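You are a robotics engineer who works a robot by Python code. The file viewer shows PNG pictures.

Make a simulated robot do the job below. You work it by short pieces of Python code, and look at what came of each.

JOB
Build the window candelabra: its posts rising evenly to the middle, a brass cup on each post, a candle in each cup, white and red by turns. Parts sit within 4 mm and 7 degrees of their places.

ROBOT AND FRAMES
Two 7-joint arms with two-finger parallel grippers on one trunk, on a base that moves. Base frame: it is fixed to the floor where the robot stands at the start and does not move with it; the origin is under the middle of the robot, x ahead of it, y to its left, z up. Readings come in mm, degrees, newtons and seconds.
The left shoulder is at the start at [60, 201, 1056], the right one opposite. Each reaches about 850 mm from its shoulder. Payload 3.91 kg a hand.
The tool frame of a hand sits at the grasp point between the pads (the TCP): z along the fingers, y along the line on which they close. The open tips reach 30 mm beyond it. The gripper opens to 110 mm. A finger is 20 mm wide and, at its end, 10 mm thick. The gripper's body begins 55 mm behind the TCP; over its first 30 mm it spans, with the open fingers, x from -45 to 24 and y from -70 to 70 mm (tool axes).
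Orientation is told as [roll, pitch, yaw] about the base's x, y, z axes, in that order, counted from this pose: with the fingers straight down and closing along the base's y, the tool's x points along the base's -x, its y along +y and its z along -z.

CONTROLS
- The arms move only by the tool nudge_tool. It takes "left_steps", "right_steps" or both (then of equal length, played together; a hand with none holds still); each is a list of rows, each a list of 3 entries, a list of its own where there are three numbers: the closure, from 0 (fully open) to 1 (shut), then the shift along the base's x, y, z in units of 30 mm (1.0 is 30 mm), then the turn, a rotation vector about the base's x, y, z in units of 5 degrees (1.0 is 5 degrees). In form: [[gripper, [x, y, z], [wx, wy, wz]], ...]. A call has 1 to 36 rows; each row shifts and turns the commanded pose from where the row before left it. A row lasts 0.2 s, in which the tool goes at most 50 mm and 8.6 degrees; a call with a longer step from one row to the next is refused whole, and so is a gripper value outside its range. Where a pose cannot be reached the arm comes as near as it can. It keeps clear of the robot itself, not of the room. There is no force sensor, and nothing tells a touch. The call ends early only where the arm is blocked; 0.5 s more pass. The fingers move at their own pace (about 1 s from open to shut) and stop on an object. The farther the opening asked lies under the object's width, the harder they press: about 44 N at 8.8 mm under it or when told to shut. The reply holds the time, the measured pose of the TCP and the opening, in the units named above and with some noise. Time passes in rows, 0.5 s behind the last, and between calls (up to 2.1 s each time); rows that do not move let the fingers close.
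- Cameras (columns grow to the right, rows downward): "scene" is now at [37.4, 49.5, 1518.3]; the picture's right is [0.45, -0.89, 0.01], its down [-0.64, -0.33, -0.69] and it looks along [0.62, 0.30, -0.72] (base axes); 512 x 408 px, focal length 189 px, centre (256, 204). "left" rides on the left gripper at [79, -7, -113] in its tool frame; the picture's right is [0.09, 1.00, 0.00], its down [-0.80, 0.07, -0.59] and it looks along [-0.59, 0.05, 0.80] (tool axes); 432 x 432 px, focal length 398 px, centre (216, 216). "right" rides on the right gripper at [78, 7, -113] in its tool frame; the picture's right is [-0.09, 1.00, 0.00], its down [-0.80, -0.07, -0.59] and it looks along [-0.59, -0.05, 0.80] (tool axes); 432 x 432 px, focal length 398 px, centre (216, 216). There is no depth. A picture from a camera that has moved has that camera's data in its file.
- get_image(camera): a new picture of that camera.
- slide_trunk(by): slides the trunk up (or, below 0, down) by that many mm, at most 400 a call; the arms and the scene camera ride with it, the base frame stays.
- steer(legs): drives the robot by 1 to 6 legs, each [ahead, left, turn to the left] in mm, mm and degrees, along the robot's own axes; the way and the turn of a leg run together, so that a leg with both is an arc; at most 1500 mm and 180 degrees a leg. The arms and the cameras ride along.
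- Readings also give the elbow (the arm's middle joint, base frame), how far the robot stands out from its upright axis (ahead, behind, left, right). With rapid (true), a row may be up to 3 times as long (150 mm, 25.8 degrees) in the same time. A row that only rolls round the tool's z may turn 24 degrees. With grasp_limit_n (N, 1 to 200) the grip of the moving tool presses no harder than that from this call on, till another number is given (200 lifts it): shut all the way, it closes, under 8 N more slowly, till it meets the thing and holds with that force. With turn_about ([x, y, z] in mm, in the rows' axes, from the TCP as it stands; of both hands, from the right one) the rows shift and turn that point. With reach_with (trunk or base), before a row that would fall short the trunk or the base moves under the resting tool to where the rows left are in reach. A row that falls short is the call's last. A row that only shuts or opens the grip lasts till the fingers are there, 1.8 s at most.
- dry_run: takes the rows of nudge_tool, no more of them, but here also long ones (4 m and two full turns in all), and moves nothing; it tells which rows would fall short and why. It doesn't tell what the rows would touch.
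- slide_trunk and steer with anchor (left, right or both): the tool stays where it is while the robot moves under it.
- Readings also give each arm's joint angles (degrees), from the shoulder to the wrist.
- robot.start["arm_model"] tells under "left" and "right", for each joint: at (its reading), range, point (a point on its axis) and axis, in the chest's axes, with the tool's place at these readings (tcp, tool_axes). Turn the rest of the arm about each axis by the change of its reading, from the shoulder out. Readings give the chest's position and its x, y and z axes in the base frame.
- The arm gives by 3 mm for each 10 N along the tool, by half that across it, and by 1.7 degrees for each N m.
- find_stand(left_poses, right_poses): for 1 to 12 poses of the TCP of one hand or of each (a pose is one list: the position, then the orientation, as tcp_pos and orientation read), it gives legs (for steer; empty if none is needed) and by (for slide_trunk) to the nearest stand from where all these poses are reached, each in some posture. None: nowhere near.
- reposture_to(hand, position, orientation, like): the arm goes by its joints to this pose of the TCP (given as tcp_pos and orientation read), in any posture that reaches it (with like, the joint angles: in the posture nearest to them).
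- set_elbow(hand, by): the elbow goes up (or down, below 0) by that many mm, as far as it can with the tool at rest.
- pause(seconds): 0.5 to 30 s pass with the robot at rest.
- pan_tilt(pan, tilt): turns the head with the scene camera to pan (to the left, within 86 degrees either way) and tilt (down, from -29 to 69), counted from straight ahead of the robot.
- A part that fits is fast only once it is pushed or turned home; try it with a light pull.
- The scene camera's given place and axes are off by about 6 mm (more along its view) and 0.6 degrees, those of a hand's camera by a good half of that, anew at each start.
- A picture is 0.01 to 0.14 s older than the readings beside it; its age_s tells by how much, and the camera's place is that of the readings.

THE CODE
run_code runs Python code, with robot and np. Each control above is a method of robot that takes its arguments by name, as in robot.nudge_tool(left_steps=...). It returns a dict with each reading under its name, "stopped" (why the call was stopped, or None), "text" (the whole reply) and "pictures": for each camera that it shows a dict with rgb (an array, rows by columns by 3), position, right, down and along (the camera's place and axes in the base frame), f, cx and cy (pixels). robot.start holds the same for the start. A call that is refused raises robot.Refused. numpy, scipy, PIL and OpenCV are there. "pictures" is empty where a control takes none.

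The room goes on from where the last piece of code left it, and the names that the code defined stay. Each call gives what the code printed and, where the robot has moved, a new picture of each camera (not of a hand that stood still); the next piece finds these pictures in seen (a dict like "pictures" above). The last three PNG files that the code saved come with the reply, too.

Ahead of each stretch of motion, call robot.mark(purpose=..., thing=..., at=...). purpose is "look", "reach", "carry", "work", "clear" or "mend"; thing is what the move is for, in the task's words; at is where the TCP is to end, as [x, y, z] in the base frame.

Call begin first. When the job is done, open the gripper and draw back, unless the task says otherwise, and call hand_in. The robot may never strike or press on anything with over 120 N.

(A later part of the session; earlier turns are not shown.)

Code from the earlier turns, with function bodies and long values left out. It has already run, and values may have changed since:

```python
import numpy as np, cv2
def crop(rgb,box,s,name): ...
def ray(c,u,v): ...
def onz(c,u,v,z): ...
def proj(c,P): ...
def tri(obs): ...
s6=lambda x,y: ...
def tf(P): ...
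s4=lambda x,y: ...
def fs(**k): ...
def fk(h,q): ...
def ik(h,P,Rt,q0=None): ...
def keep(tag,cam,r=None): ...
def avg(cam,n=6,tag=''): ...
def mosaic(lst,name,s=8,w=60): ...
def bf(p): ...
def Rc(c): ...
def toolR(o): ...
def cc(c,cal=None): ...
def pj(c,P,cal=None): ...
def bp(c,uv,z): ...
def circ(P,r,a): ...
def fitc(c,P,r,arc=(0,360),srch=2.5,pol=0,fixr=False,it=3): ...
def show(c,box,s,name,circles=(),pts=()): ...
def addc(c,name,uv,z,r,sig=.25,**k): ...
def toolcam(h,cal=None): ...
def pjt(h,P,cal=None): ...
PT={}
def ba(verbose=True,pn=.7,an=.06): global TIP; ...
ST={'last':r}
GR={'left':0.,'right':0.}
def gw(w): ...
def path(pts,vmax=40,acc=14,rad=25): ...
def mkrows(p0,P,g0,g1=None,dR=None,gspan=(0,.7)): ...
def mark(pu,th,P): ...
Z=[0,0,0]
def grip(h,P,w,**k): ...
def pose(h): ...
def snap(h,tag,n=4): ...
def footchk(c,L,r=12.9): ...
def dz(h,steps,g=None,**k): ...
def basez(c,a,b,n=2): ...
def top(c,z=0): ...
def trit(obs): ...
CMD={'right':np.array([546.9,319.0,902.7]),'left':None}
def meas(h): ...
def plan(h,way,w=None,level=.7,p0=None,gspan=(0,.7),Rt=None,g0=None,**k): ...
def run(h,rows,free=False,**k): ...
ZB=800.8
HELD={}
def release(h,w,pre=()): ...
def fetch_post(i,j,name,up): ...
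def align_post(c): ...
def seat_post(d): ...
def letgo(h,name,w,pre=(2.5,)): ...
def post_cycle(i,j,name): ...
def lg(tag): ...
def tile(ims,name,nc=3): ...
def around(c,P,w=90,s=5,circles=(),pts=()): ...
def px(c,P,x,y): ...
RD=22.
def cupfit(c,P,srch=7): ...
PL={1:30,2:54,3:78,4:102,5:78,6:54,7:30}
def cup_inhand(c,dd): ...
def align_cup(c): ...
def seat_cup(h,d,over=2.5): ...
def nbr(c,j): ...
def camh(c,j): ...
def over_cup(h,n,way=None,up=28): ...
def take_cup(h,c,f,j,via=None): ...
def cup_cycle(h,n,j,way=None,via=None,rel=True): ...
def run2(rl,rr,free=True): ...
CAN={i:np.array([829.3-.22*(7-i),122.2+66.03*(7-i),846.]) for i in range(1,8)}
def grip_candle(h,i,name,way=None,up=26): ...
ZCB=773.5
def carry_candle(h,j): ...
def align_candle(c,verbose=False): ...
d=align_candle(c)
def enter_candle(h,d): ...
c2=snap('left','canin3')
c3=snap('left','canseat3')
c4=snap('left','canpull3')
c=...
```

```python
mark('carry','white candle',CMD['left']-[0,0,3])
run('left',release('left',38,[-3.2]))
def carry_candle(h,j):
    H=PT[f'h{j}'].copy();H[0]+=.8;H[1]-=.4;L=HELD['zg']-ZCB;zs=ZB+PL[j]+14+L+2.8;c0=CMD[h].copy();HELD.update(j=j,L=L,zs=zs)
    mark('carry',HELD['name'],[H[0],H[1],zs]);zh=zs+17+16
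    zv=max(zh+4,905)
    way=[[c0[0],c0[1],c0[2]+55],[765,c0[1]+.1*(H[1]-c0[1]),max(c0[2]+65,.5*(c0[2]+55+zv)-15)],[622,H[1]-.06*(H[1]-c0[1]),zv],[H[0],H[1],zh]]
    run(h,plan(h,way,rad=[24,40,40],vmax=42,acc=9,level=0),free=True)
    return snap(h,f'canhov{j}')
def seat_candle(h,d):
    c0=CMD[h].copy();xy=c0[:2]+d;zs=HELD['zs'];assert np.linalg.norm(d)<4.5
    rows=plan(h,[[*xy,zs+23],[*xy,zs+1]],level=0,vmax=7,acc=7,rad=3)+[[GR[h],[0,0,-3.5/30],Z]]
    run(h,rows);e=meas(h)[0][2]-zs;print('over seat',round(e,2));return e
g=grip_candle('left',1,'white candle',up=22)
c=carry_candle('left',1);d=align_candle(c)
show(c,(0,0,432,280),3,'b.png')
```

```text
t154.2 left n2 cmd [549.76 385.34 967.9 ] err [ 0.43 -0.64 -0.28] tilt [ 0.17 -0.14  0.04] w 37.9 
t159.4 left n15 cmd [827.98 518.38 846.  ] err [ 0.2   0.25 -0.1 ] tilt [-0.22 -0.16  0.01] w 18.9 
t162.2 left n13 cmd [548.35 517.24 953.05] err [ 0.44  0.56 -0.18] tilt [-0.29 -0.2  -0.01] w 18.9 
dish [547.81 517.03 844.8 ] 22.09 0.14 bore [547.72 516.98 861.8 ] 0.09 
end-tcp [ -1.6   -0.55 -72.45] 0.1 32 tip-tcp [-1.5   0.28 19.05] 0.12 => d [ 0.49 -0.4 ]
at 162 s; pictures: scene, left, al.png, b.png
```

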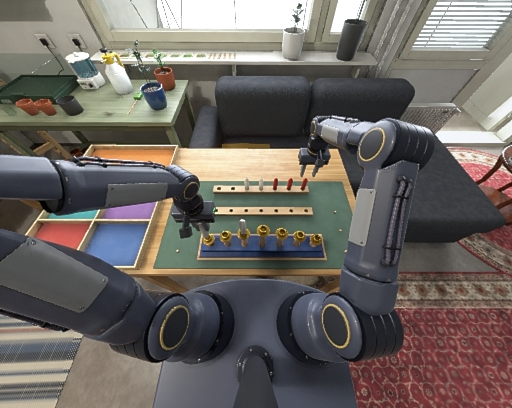

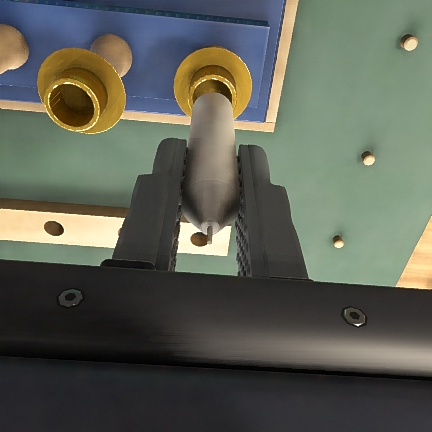

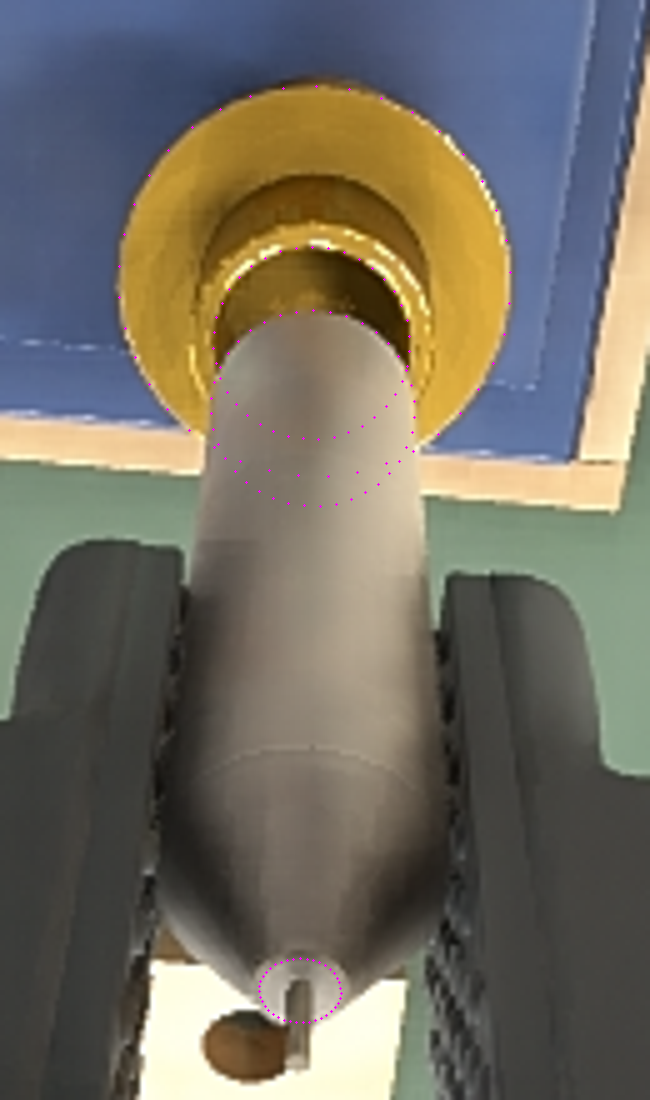

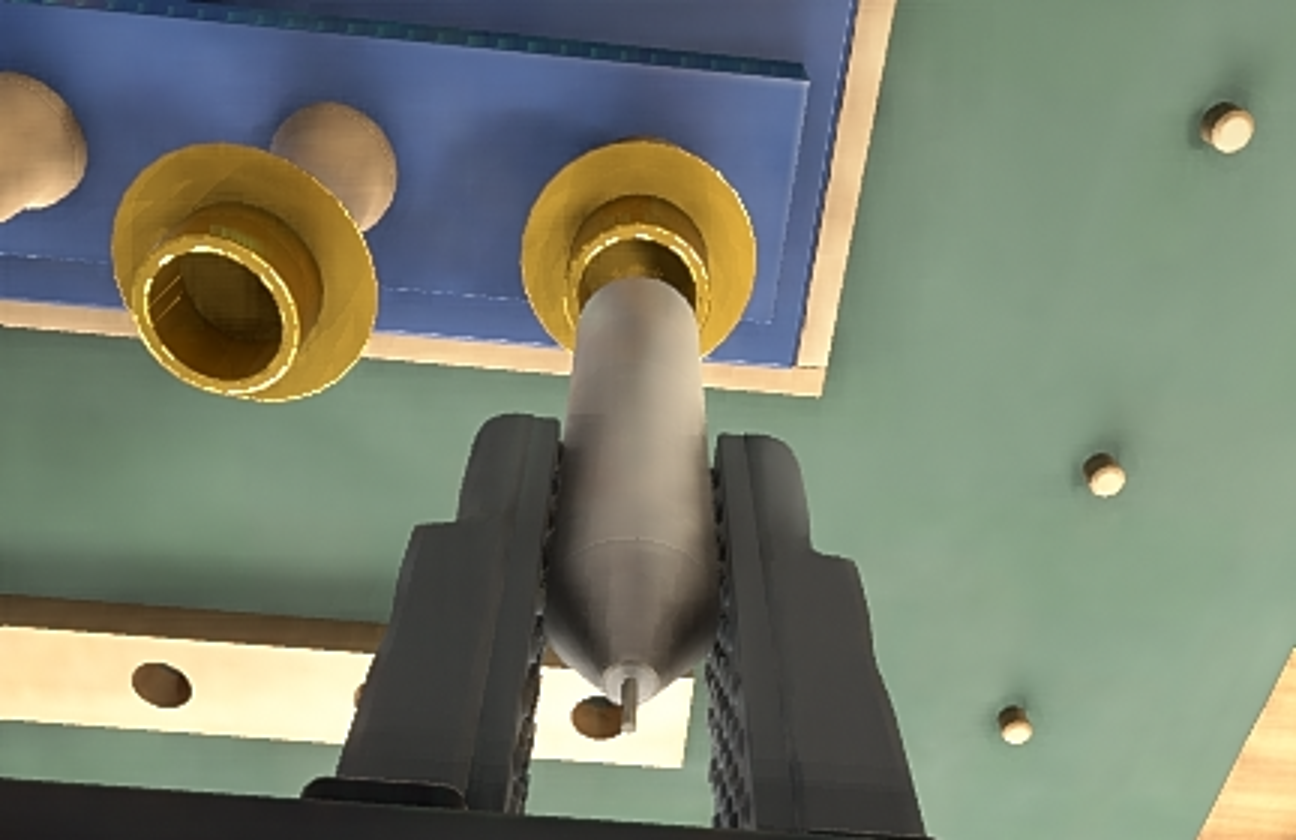

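```python
e=seat_candle('left',d);assert e<3
letgo('left','white candle',38,pre=(3,))
c0=CMD['left'].copy()
rl=plan('left',[[c0[0],c0[1],c0[2]+85],[540,770,1060]],rad=25,vmax=40,acc=11,w=70,gspan=(.4,1))
P=CAN[7];rr=plan('right',[P],w=38,vmax=14,acc=7)
mark('reach','red candle',P)
run2(rl,rr)
run('right',[[1.0,Z,Z]],grasp_limit_n=25)
w=ST['last']['right_gripper_width'];assert 15<w<22,w
HELD.update(name='red candle',i=7,zg=.5*(meas('right')[0][2]+846))
c=carry_candle('right',6);d=align_candle(c)
show(c,(0,0,432,280),3,'b.png')
```

```text
t163.8 left n7 cmd [549.06 517.12 917.55] err [-0.83  0.26  3.12] tilt [-0.04 -0.14  0.06] w 18.9 
over seat 0.62
t164.7 left n2 cmd [549.06 517.12 920.55] err [-0.45 -0.26  0.12] tilt [-0.   -0.01  0.06] w 38.0 
t168.3 left n13 cmd [ 540.  770. 1060.] err [ 0.6   0.19 -0.59] tilt [ 0.01 -0.16  0.06] w 69.9 None
t168.3 right n13 cmd [829.3 122.2 846. ] err [-0.51 -0.56  0.96] tilt [-0.25  0.09 -0.22] w 38.1 None
t169.9 right n1 cmd [829.05 121.92 846.48] err [0.21 0.1  0.85] tilt [-0.41 -0.12 -0.23] w 19.1 
t173.0 right n14 cmd [549.48 186.98 977.76] err [ 1.09 -0.9   0.15] tilt [-0.38 -0.08 -0.2 ] w 19.1 
dish [551.08 186.64 868.8 ] 21.98 0.17 bore [551.14 186.53 885.8 ] 0.09 
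end-tcp [  0.42  -0.49 -73.16] 0.08 31 tip-tcp [ 0.58  0.03 18.34] 0.11 => d [0.69 1.21]
at 173 s; pictures: scene, right, left, al.png, b.png
```

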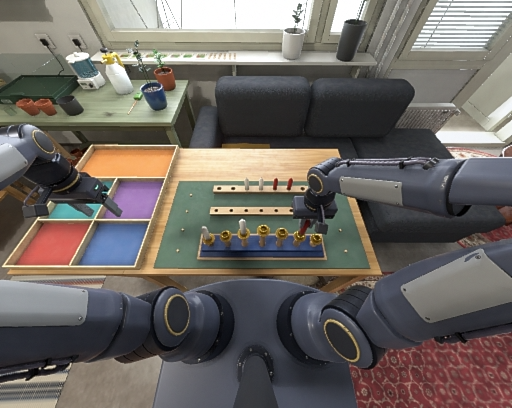

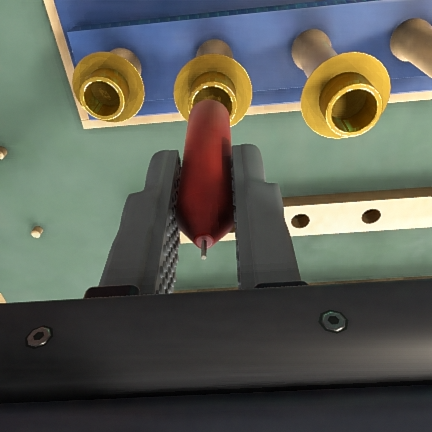

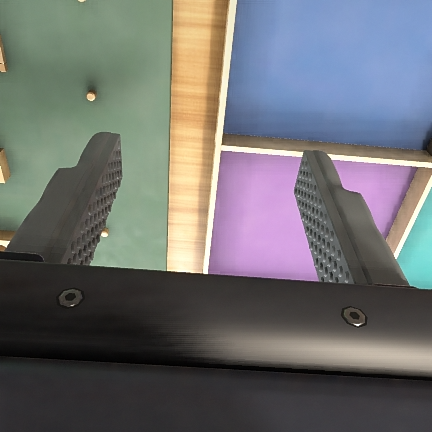

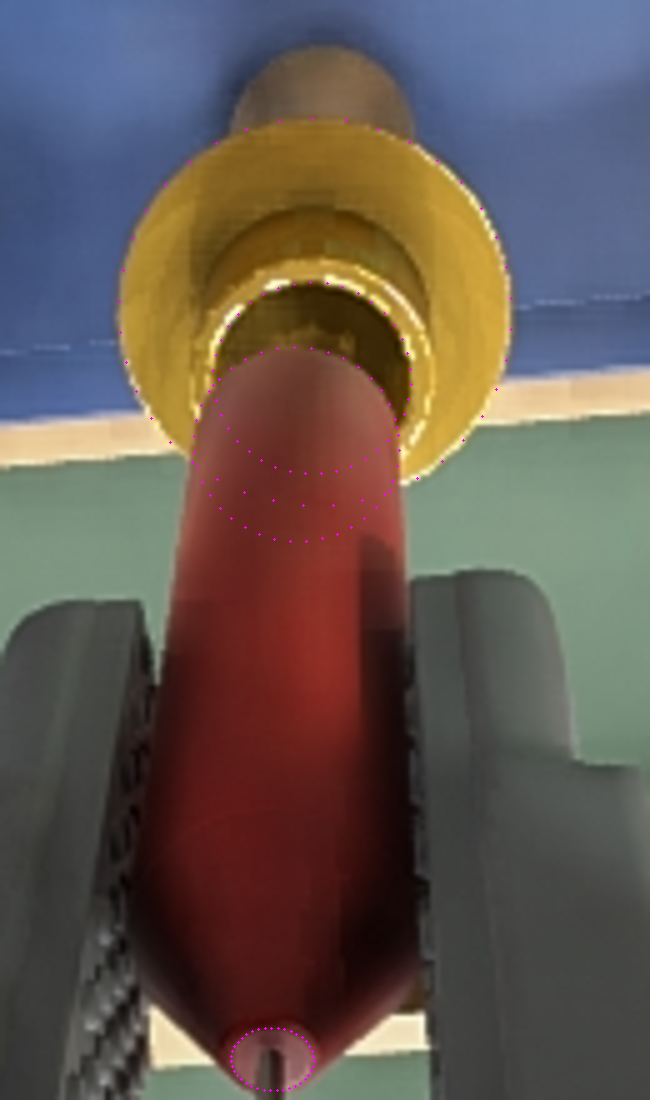

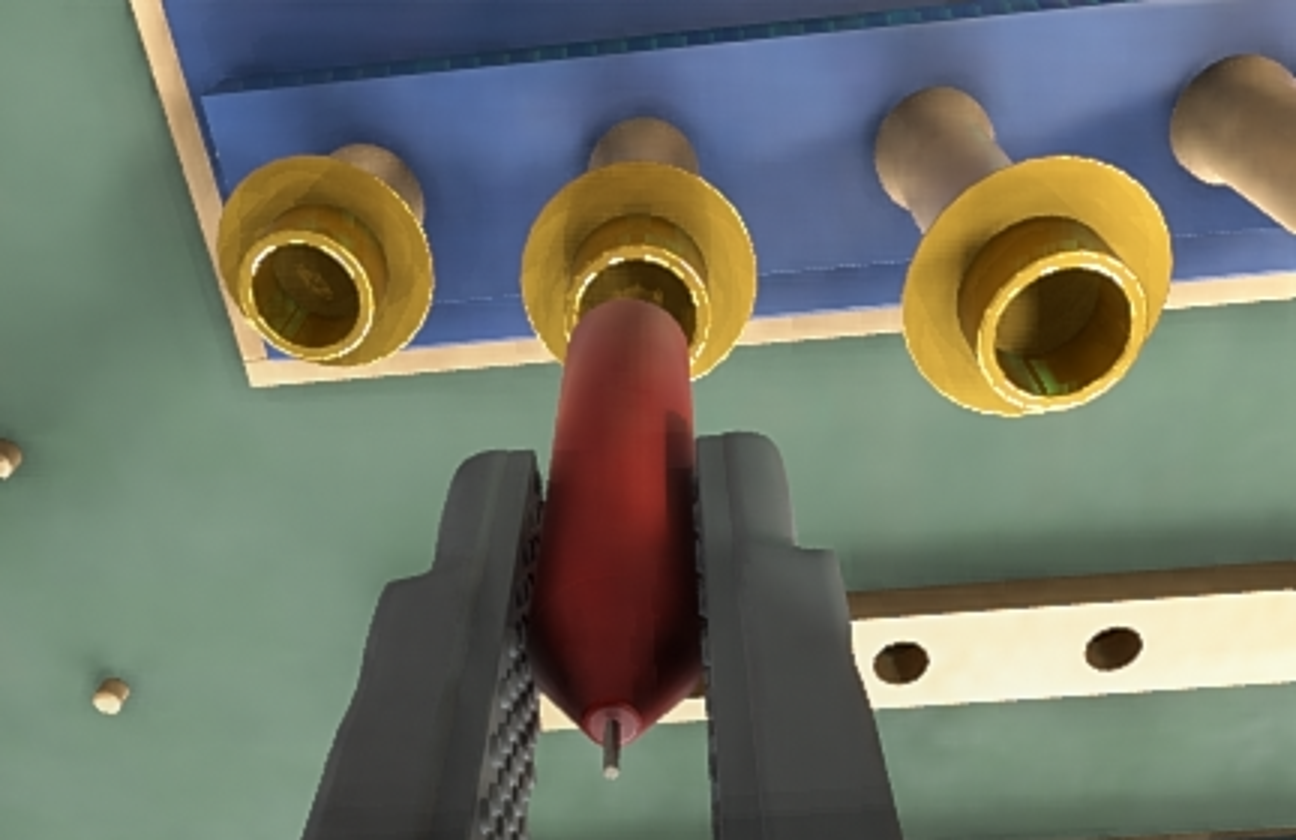

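```python
e=seat_candle('right',d);assert e<3
def candle_cycle(i,j,name):
    letgo('right',HELD['name'],38,pre=(3,))
    g=grip_candle('right',i,name,up=22)
    c=carry_candle('right',j);d=align_candle(c)
    show(c,(0,0,432,280),3,'b.png');return c,d
c,d=candle_cycle(4,7,'white candle')
```

```text
t174.6 right n7 cmd [550.71 187.74 942.26] err [-1.27  0.39  3.35] tilt [-0.41  0.01 -0.19] w 19.1 
over seat 0.85
t175.6 right n2 cmd [550.71 187.74 945.26] err [-0.82  0.46 -0.51] tilt [-0.46  0.1  -0.19] w 38.1 
t180.5 right n15 cmd [828.64 320.29 846.  ] err [-0.14  1.97  0.1 ] tilt [0.02 0.   0.24] w 19.0 
t183.8 right n15 cmd [549.71 120.93 953.15] err [-0.9  -0.67 -0.69] tilt [ 0.05 -0.13  0.19] w 18.8 
dish [550.92 120.91 844.8 ] 22.16 0.14 bore [550.83 120.87 861.8 ] 0.1 
end-tcp [  0.48  -0.41 -72.55] 0.09 30 tip-tcp [ 0.79 -0.57 18.95] 0.43 => d [0.91 1.56]
at 184 s; pictures: scene, right, al.png, b.png
```

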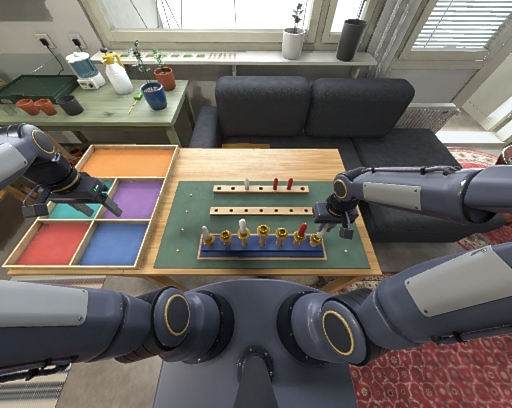

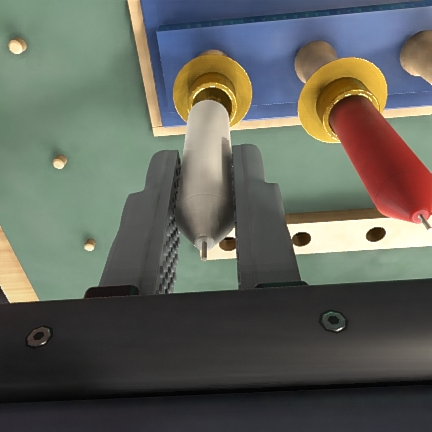

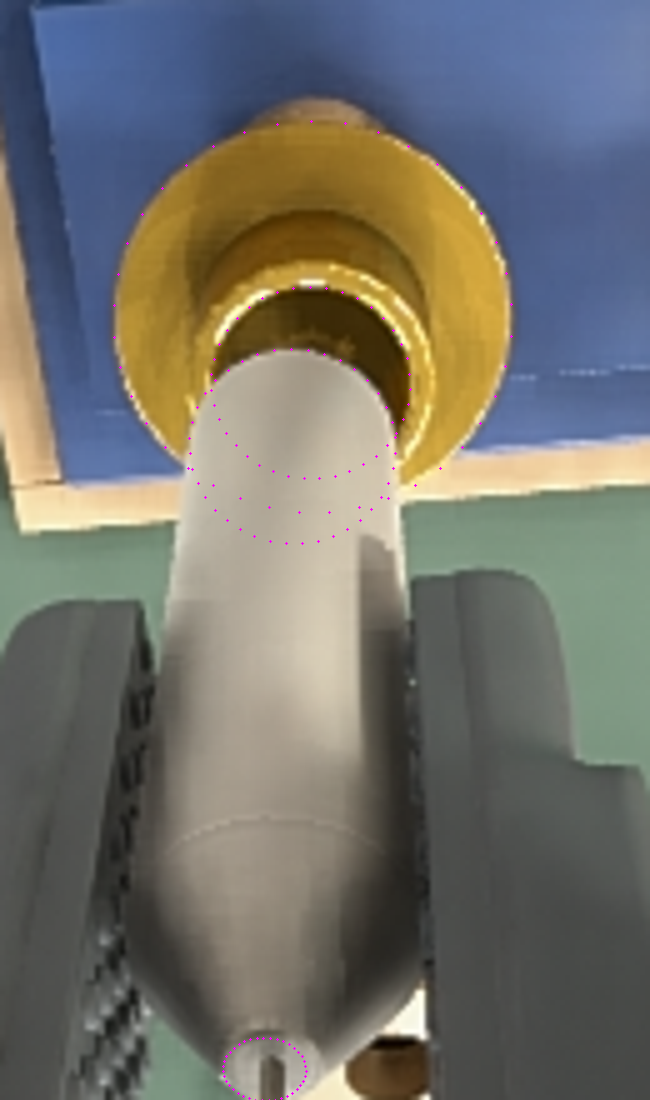

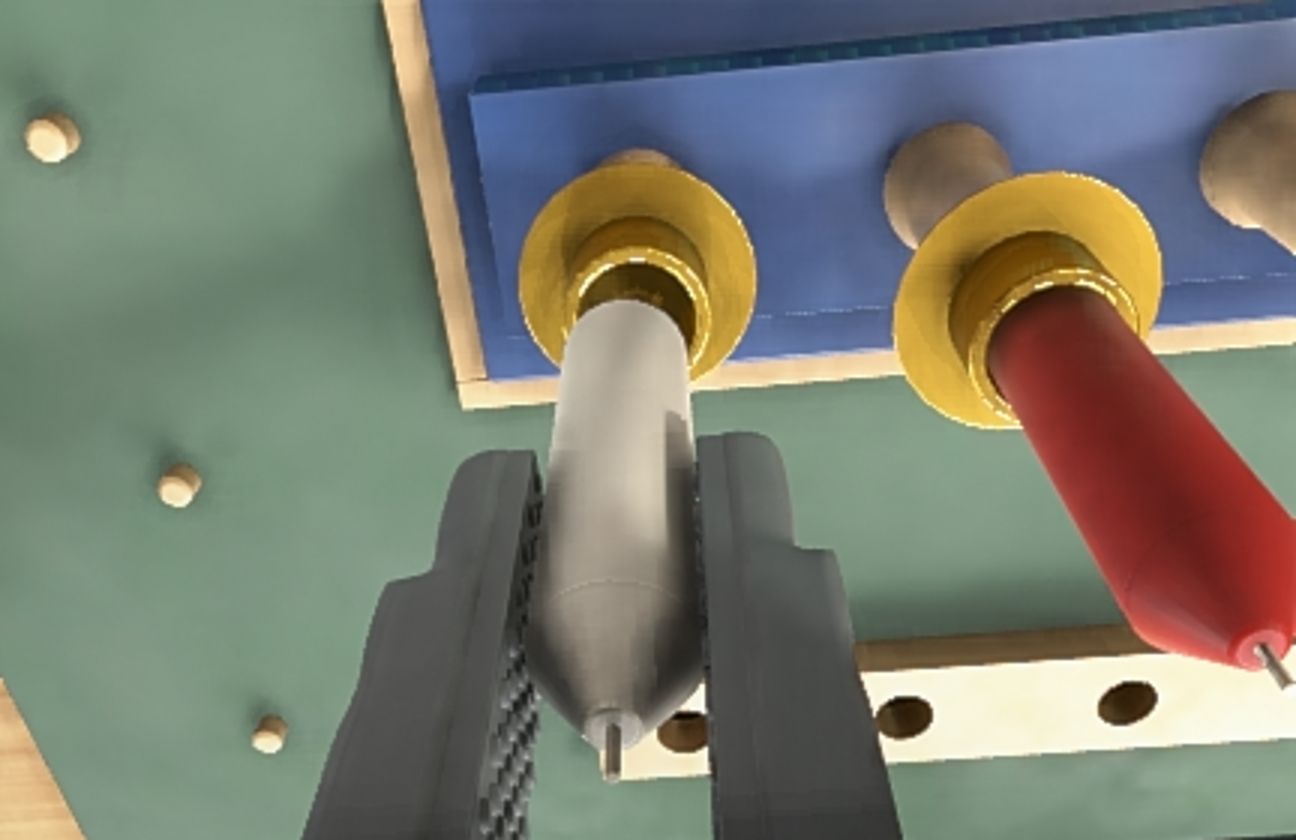

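```python
e=seat_candle('right',d);assert e<3
print(robot.dry_run(right_steps=plan('right',[[623,121,945],[828,386,915],[828,386,846]],vmax=48,acc=30))['text'])
c,d=candle_cycle(3,5,'white candle')
```

```text
t185.5 right n7 cmd [550.16 122.16 917.65] err [-0.88 -0.02  3.19] tilt [ 0.06 -0.08  0.21] w 18.8 
over seat 0.69
every row is in reach
t186.4 right n2 cmd [550.16 122.16 920.65] err [-0.68  0.66  0.3 ] tilt [0.04 0.03 0.19] w 37.9 
t191.6 right n16 cmd [828.42 386.32 846.  ] err [-0.78  1.33  0.09] tilt [-0.05  0.01  0.18] w 19.0 
t194.9 right n14 cmd [ 549.25  253.03 1001.14] err [-1.52 -0.46  0.38] tilt [-0.07 -0.01  0.21] w 19.0 
dish [549.68 252.36 892.8 ] 22.09 0.14 bore [549.58 252.3  909.8 ] 0.1 
end-tcp [  0.57  -0.64 -72.54] 0.1 30 tip-tcp [ 1.25 -0.57 18.96] 0.29 => d [0.72 0.33]
at 195 s; pictures: scene, right, al.png, b.png
```

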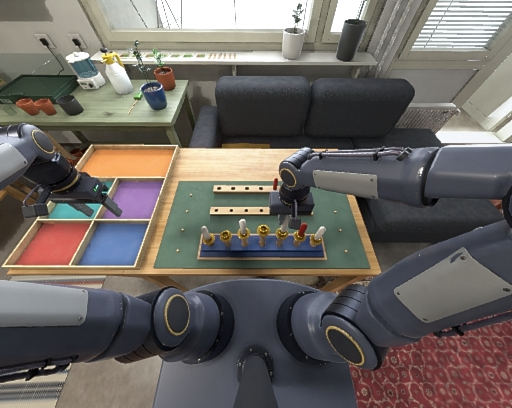

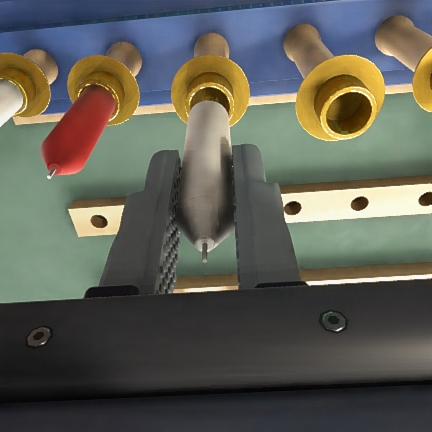

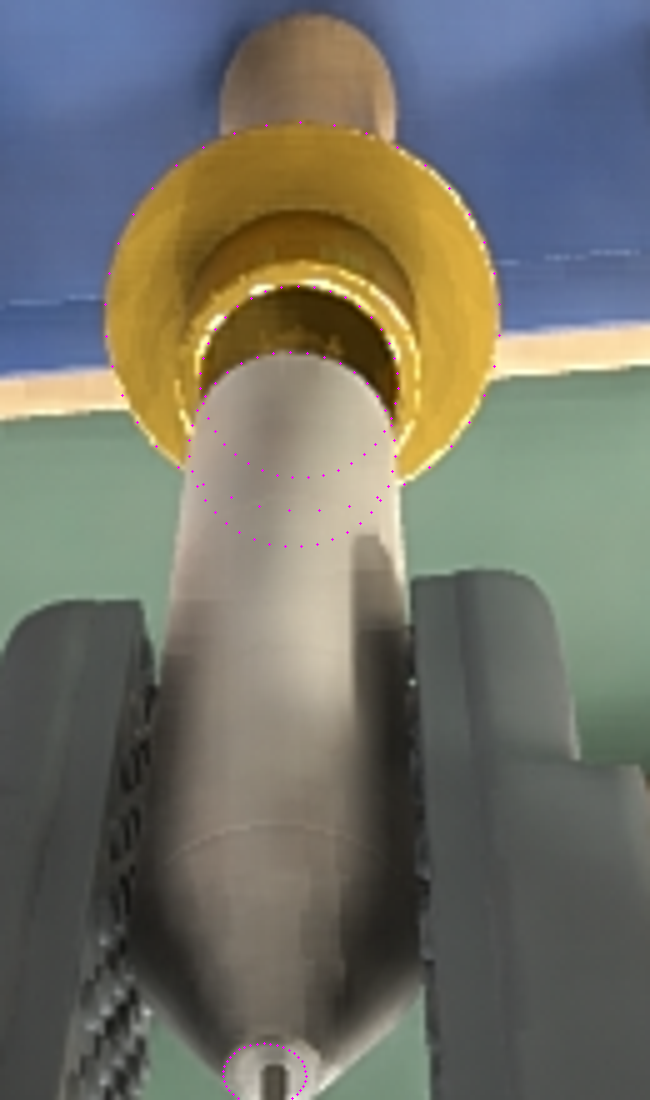

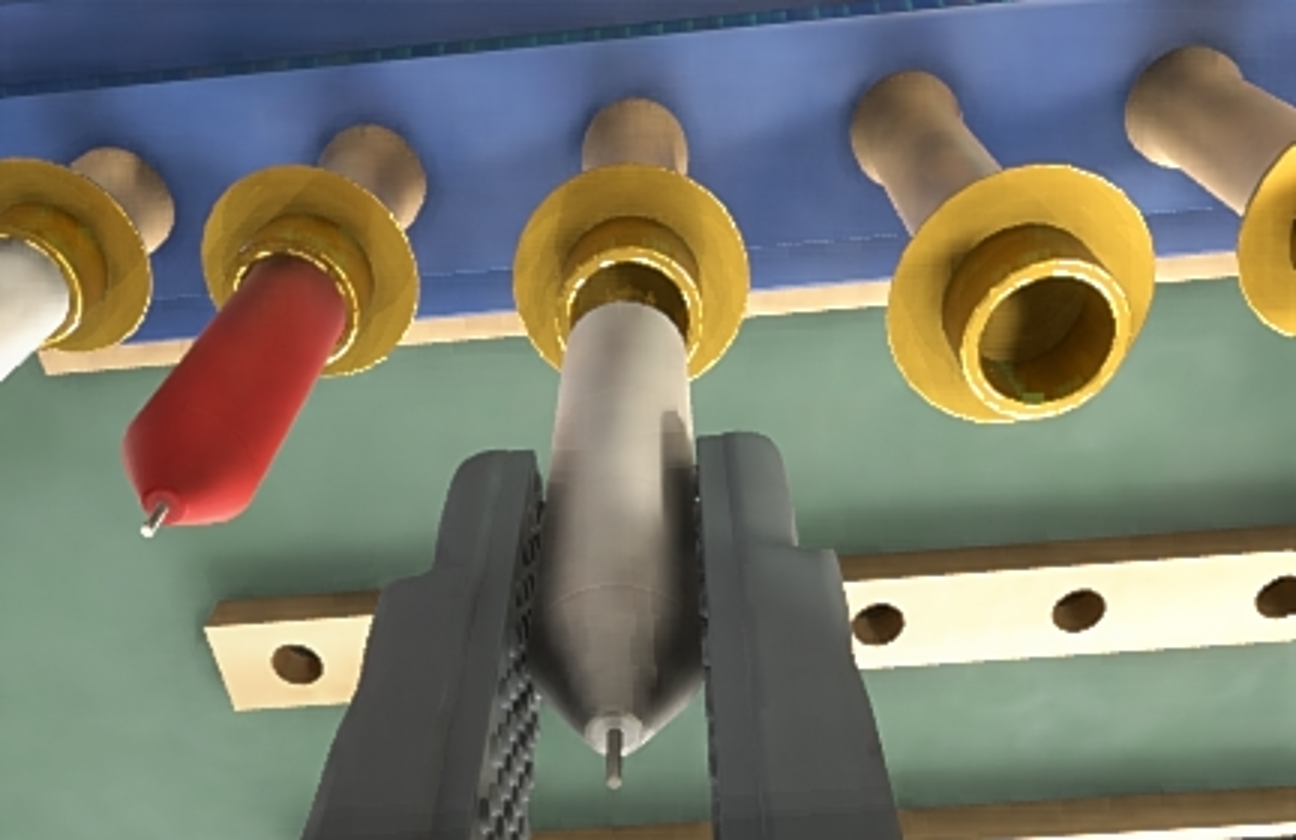

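```python
e=seat_candle('right',d);assert e<3
c,d=candle_cycle(5,2,'red candle')
```

```text
t196.5 right n7 cmd [549.21 253.13 965.64] err [-0.48  0.59  2.78] tilt [0.08 0.01 0.19] w 18.6 
over seat 0.28
t197.5 right n2 cmd [549.21 253.13 968.64] err [-0.55  0.63 -0.37] tilt [0.07 0.1  0.19] w 37.9 
t202.2 right n14 cmd [828.86 254.26 846.  ] err [0.51 0.55 1.04] tilt [ 0.01  0.04 -0.33] w 19.0 
t205.5 right n15 cmd [548.57 451.19 977.62] err [-0.97 -0.32 -0.28] tilt [ 0.04 -0.11 -0.3 ] w 19.0 
dish [547.89 450.54 868.8 ] 21.98 0.18 bore [548.   450.47 885.8 ] 0.09 
end-tcp [ -1.45  -0.24 -73.02] 0.13 28 tip-tcp [-1.1   0.01 18.48] 0.12 => d [ 1.82 -0.63]
at 206 s; pictures: scene, right, al.png, b.png
```

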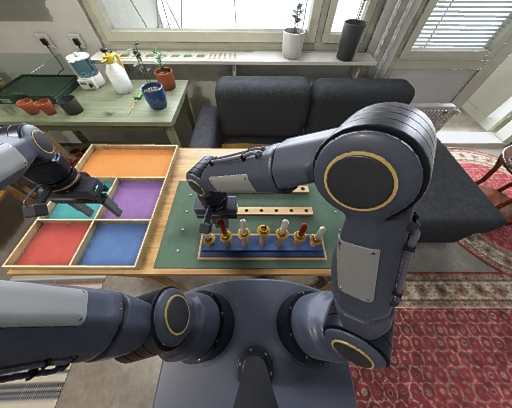

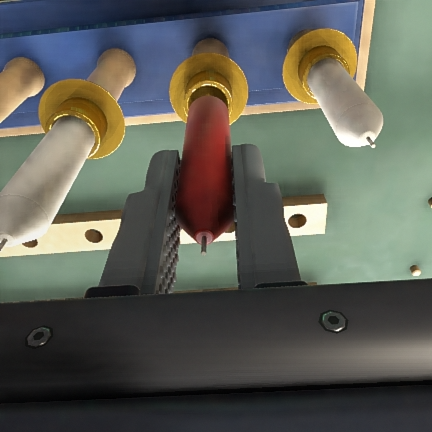

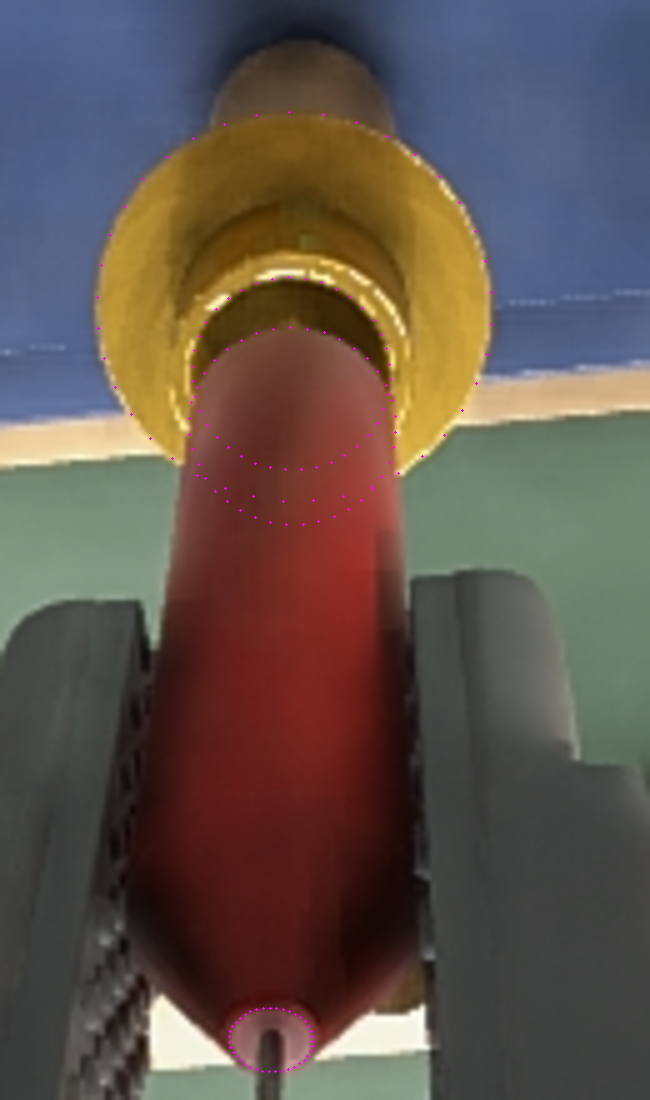

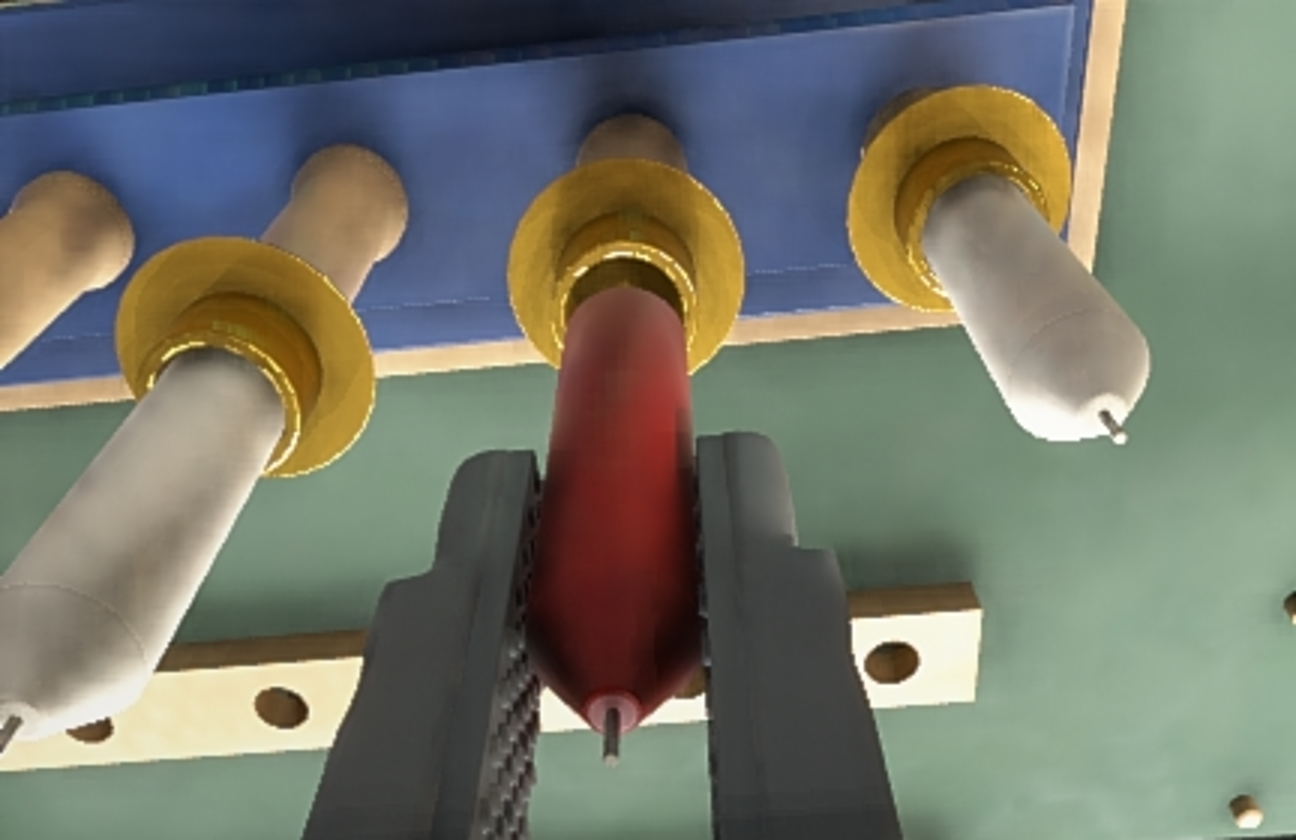

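```python
e=seat_candle('right',d);assert e<3
c,d=candle_cycle(6,4,'red candle')
```

```text
t207.2 right n7 cmd [549.91 450.4  942.12] err [0.62 0.12 3.31] tilt [ 0.1  -0.11 -0.36] w 19.0 
over seat 0.81
t208.1 right n2 cmd [549.91 450.4  945.12] err [ 1.14  0.2  -0.37] tilt [-0.    0.   -0.27] w 38.1 
t213.1 right n16 cmd [829.08 188.23 846.  ] err [0.5  0.12 0.56] tilt [-0.05 -0.35  0.2 ] w 19.1 
t216.4 right n15 cmd [ 549.02  319.08 1025.38] err [0.96 0.73 0.59] tilt [-0.11 -0.43  0.26] w 19.1 
dish [548.3  318.96 916.8 ] 22.08 0.15 bore [548.39 318.77 933.8 ] 0.1 
end-tcp [ -0.82  -0.23 -72.78] 0.09 28 tip-tcp [-1.23 -0.06 18.72] 0.12 => d [-0.04 -0.7 ]
at 216 s; pictures: scene, right, al.png, b.png
```

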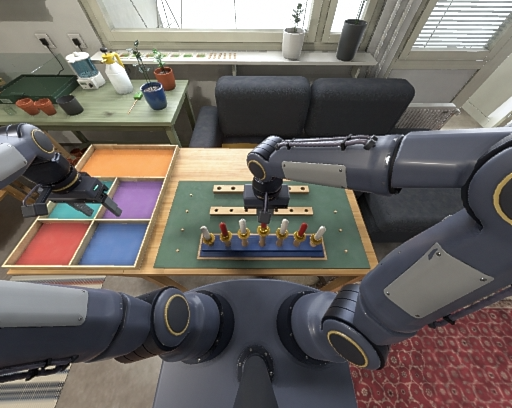

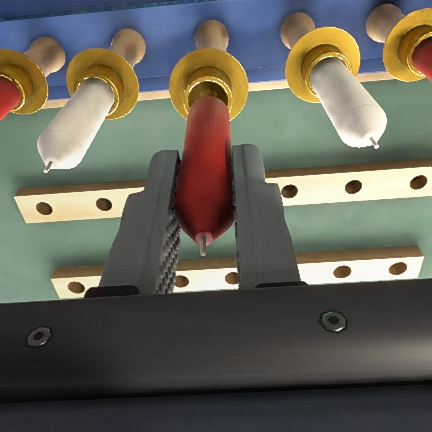

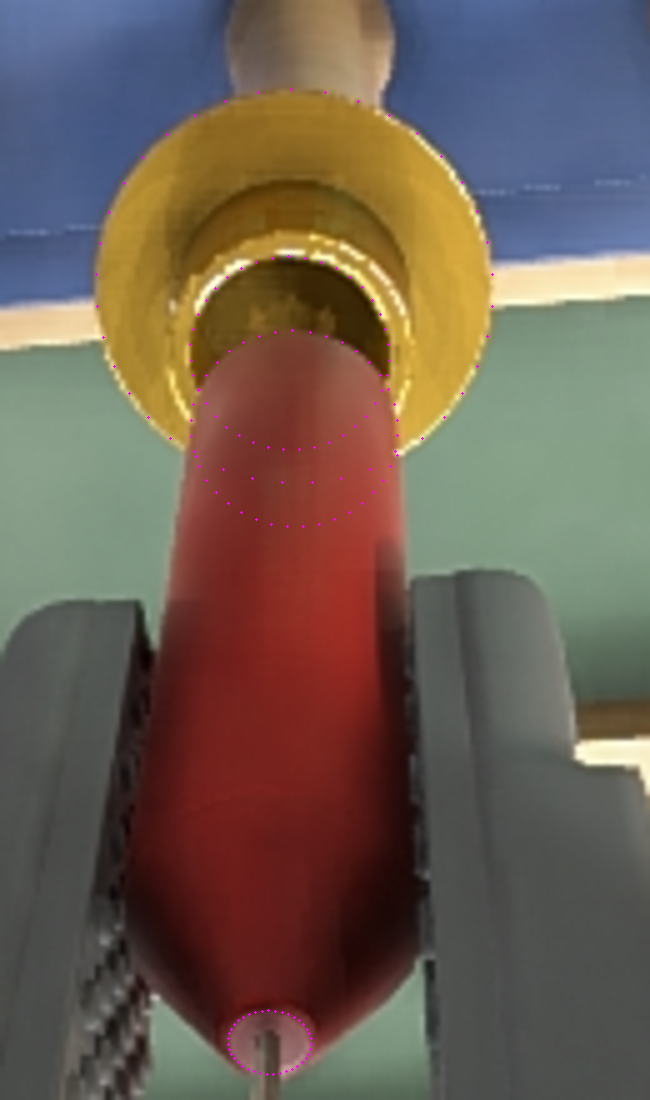

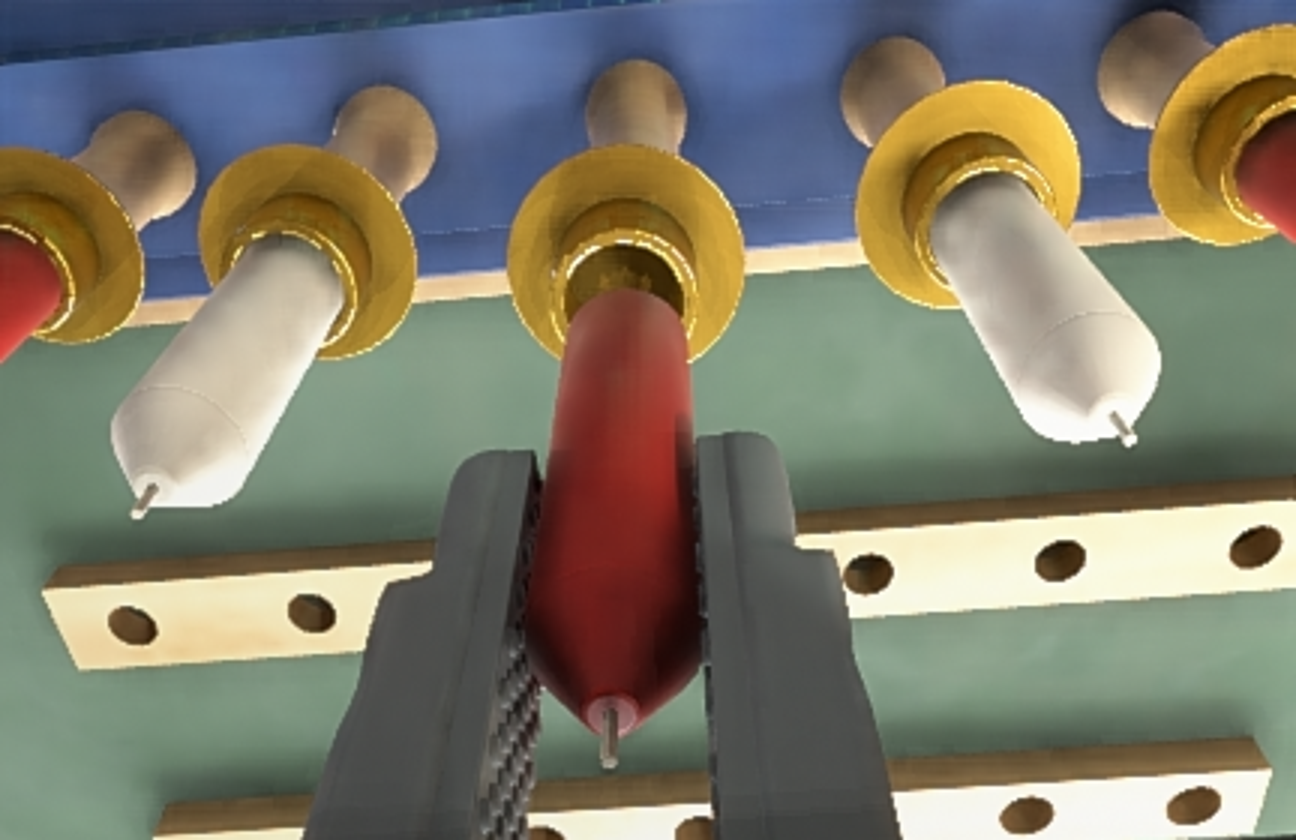

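```python
e=seat_candle('right',d);assert e<3
letgo('right','red candle',38,pre=(3,))
c0=CMD['right'].copy()
rows=plan('right',[[c0[0],c0[1],c0[2]+95],[505,312,1165]],w=110,gspan=(.4,1),rad=25,vmax=36,acc=10)
dr=robot.dry_run(right_steps=rows)['text'];print(dr)
assert 'every row' in dr
mark('clear','candelabra',[505,312,1165])
run('right',rows,free=True)
F=snap('right','final',6);scF=snap('scene','scF',10)
cir=[]
for j in range(1,8):
    H=PT[f'h{j}'];z=ZB+PL[j];cir+=[([H[0],H[1],z+14],22),([H[0],H[1],z+14+94],2.5)]
show(F,(0,0,432,290),3,'a.png',cir);crop(scF['rgb'],(180,190,350,280),8,'b.png')
```

```text
t218.0 right n7 cmd [549.46 318.74 989.88] err [-0.13  0.09  3.33] tilt [-0.13 -0.26  0.13] w 19.1 
over seat 0.83
t218.9 right n2 cmd [549.46 318.74 992.88] err [-0.29 -0.69 -0.45] tilt [ 0.22 -0.12  0.2 ] w 37.9 
every row is in reach
t221.2 right n9 cmd [ 505.  312. 1165.] err [ 0.8   0.1  -0.07] tilt [-0.1  -0.22 -0.22] w 110.0
at 221 s; pictures: scene, right, a.png, b.png
```

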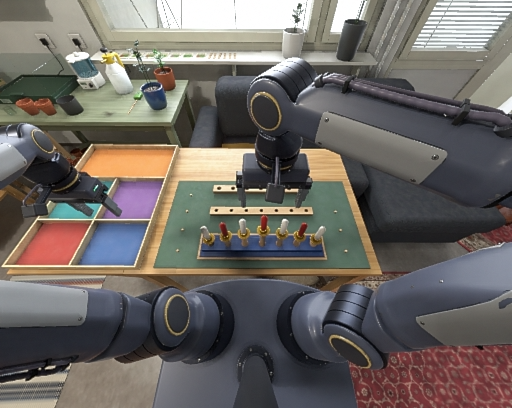

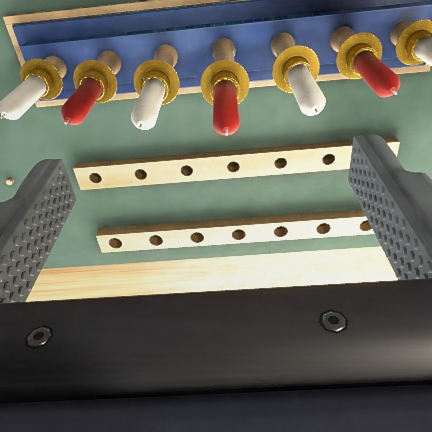

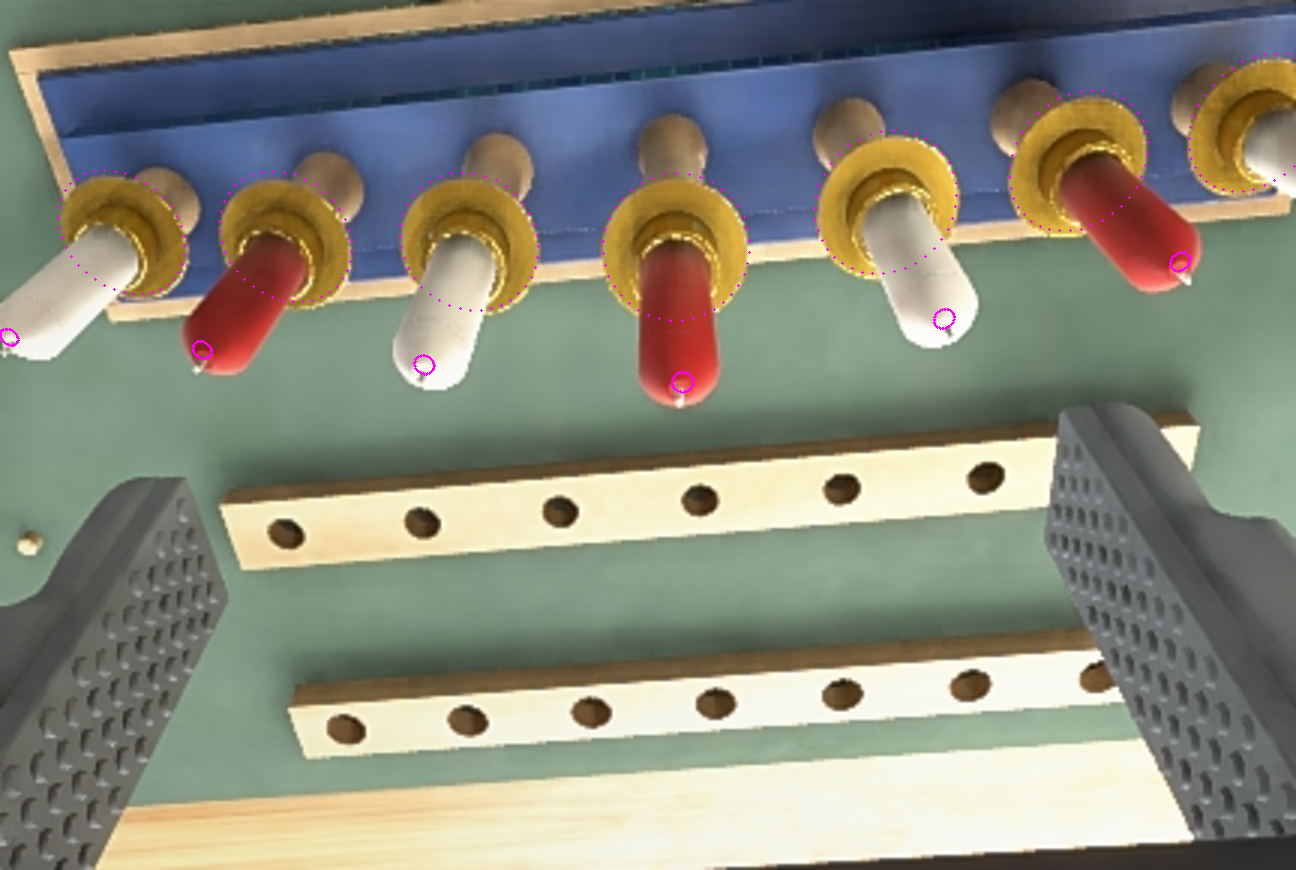

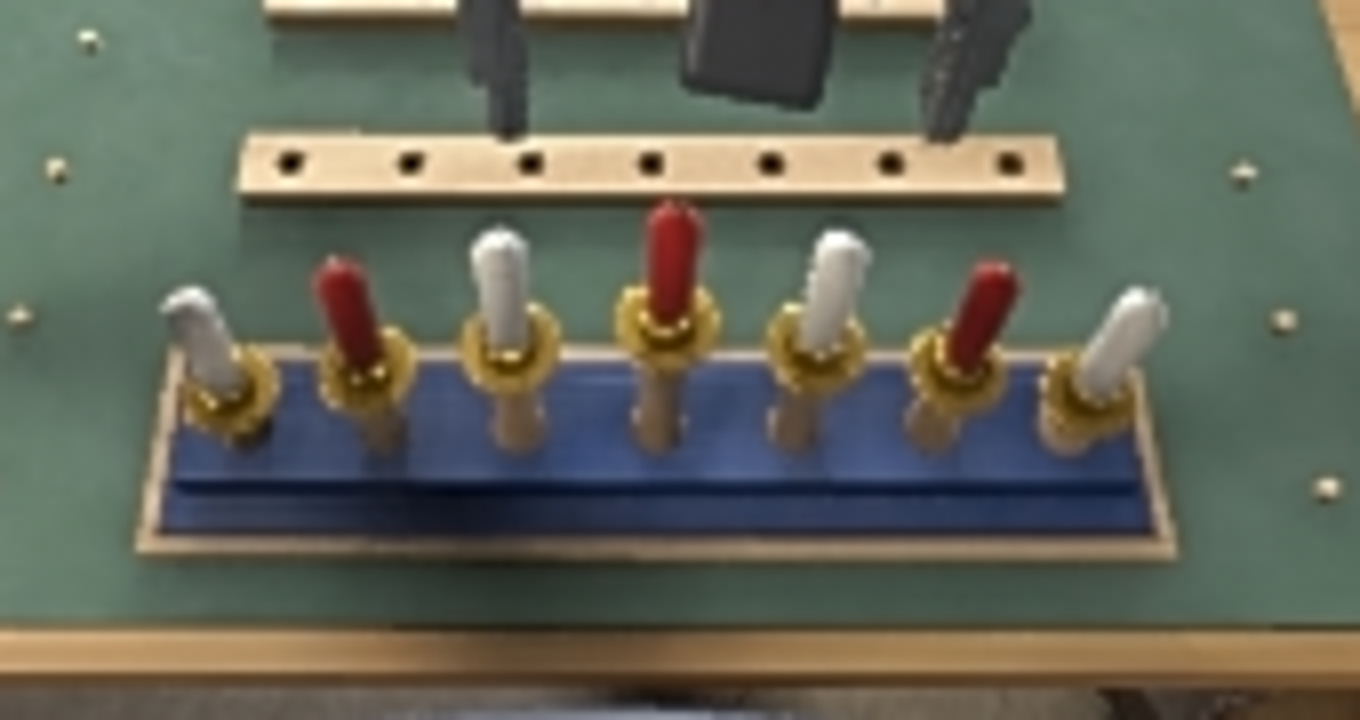

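```python
c1=lg('canhov2')
for j in range(1,8):
    c=c1 if j==1 else F;H=PT[f'h{j}'];z=ZB+PL[j]
    arc=(120,240)
    ft=fitc(c,[H[0]+.5,H[1],ZB],12.9,arc=(140,230) if j>=4 else (150,250),fixr=True,srch=3) if j>1 else dict(P=H)
    f=fitc(c,[H[0]+.5,H[1],z+14],22,arc=(80,280),srch=3)
    tp=fitc(c,[f['P'][0],f['P'][1],z+108],2.7,srch=2,fixr=True,pol=1)
    print(j,'foot-hole',(ft['P']-H)[:2],'cup-hole',(f['P']-H)[:2],'r',round(f['r'],1),'tip-hole',(tp['P']-H)[:2],'lean',round(np.degrees(np.linalg.norm((tp['P']-f['P'])[:2])/94),1))
```

```text
1 foot-hole [0. 0.] cup-hole [-0.14 -0.94] r 22.2 tip-hole [-0.38 -0.47] lean 0.3
2 foot-hole [1.64 0.19] cup-hole [2.08 0.07] r 21.9 tip-hole [2.6  0.13] lean 0.3
3 foot-hole [1.79 0.25] cup-hole [1.93 0.81] r 22.0 tip-hole [2.11 0.15] lean 0.4
4 foot-hole [1.32 0.05] cup-hole [ 1.3  -0.59] r 22.0 tip-hole [ 2.08 -0.88] lean 0.5
5 foot-hole [ 1.91 -0.31] cup-hole [ 2.08 -0.04] r 22.2 tip-hole [ 1.86 -0.55] lean 0.3
6 foot-hole [ 2.26 -0.68] cup-hole [ 2.95 -0.73] r 22.2 tip-hole [ 2.47 -2.15] lean 0.9
7 foot-hole [1.86 0.12] cup-hole [2.02 0.28] r 22.2 tip-hole [2.08 0.47] lean 0.1
at 221 s; pictures: none, as the robot has not moved
```

Request:
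hand_in()

```text
Handed in.
```

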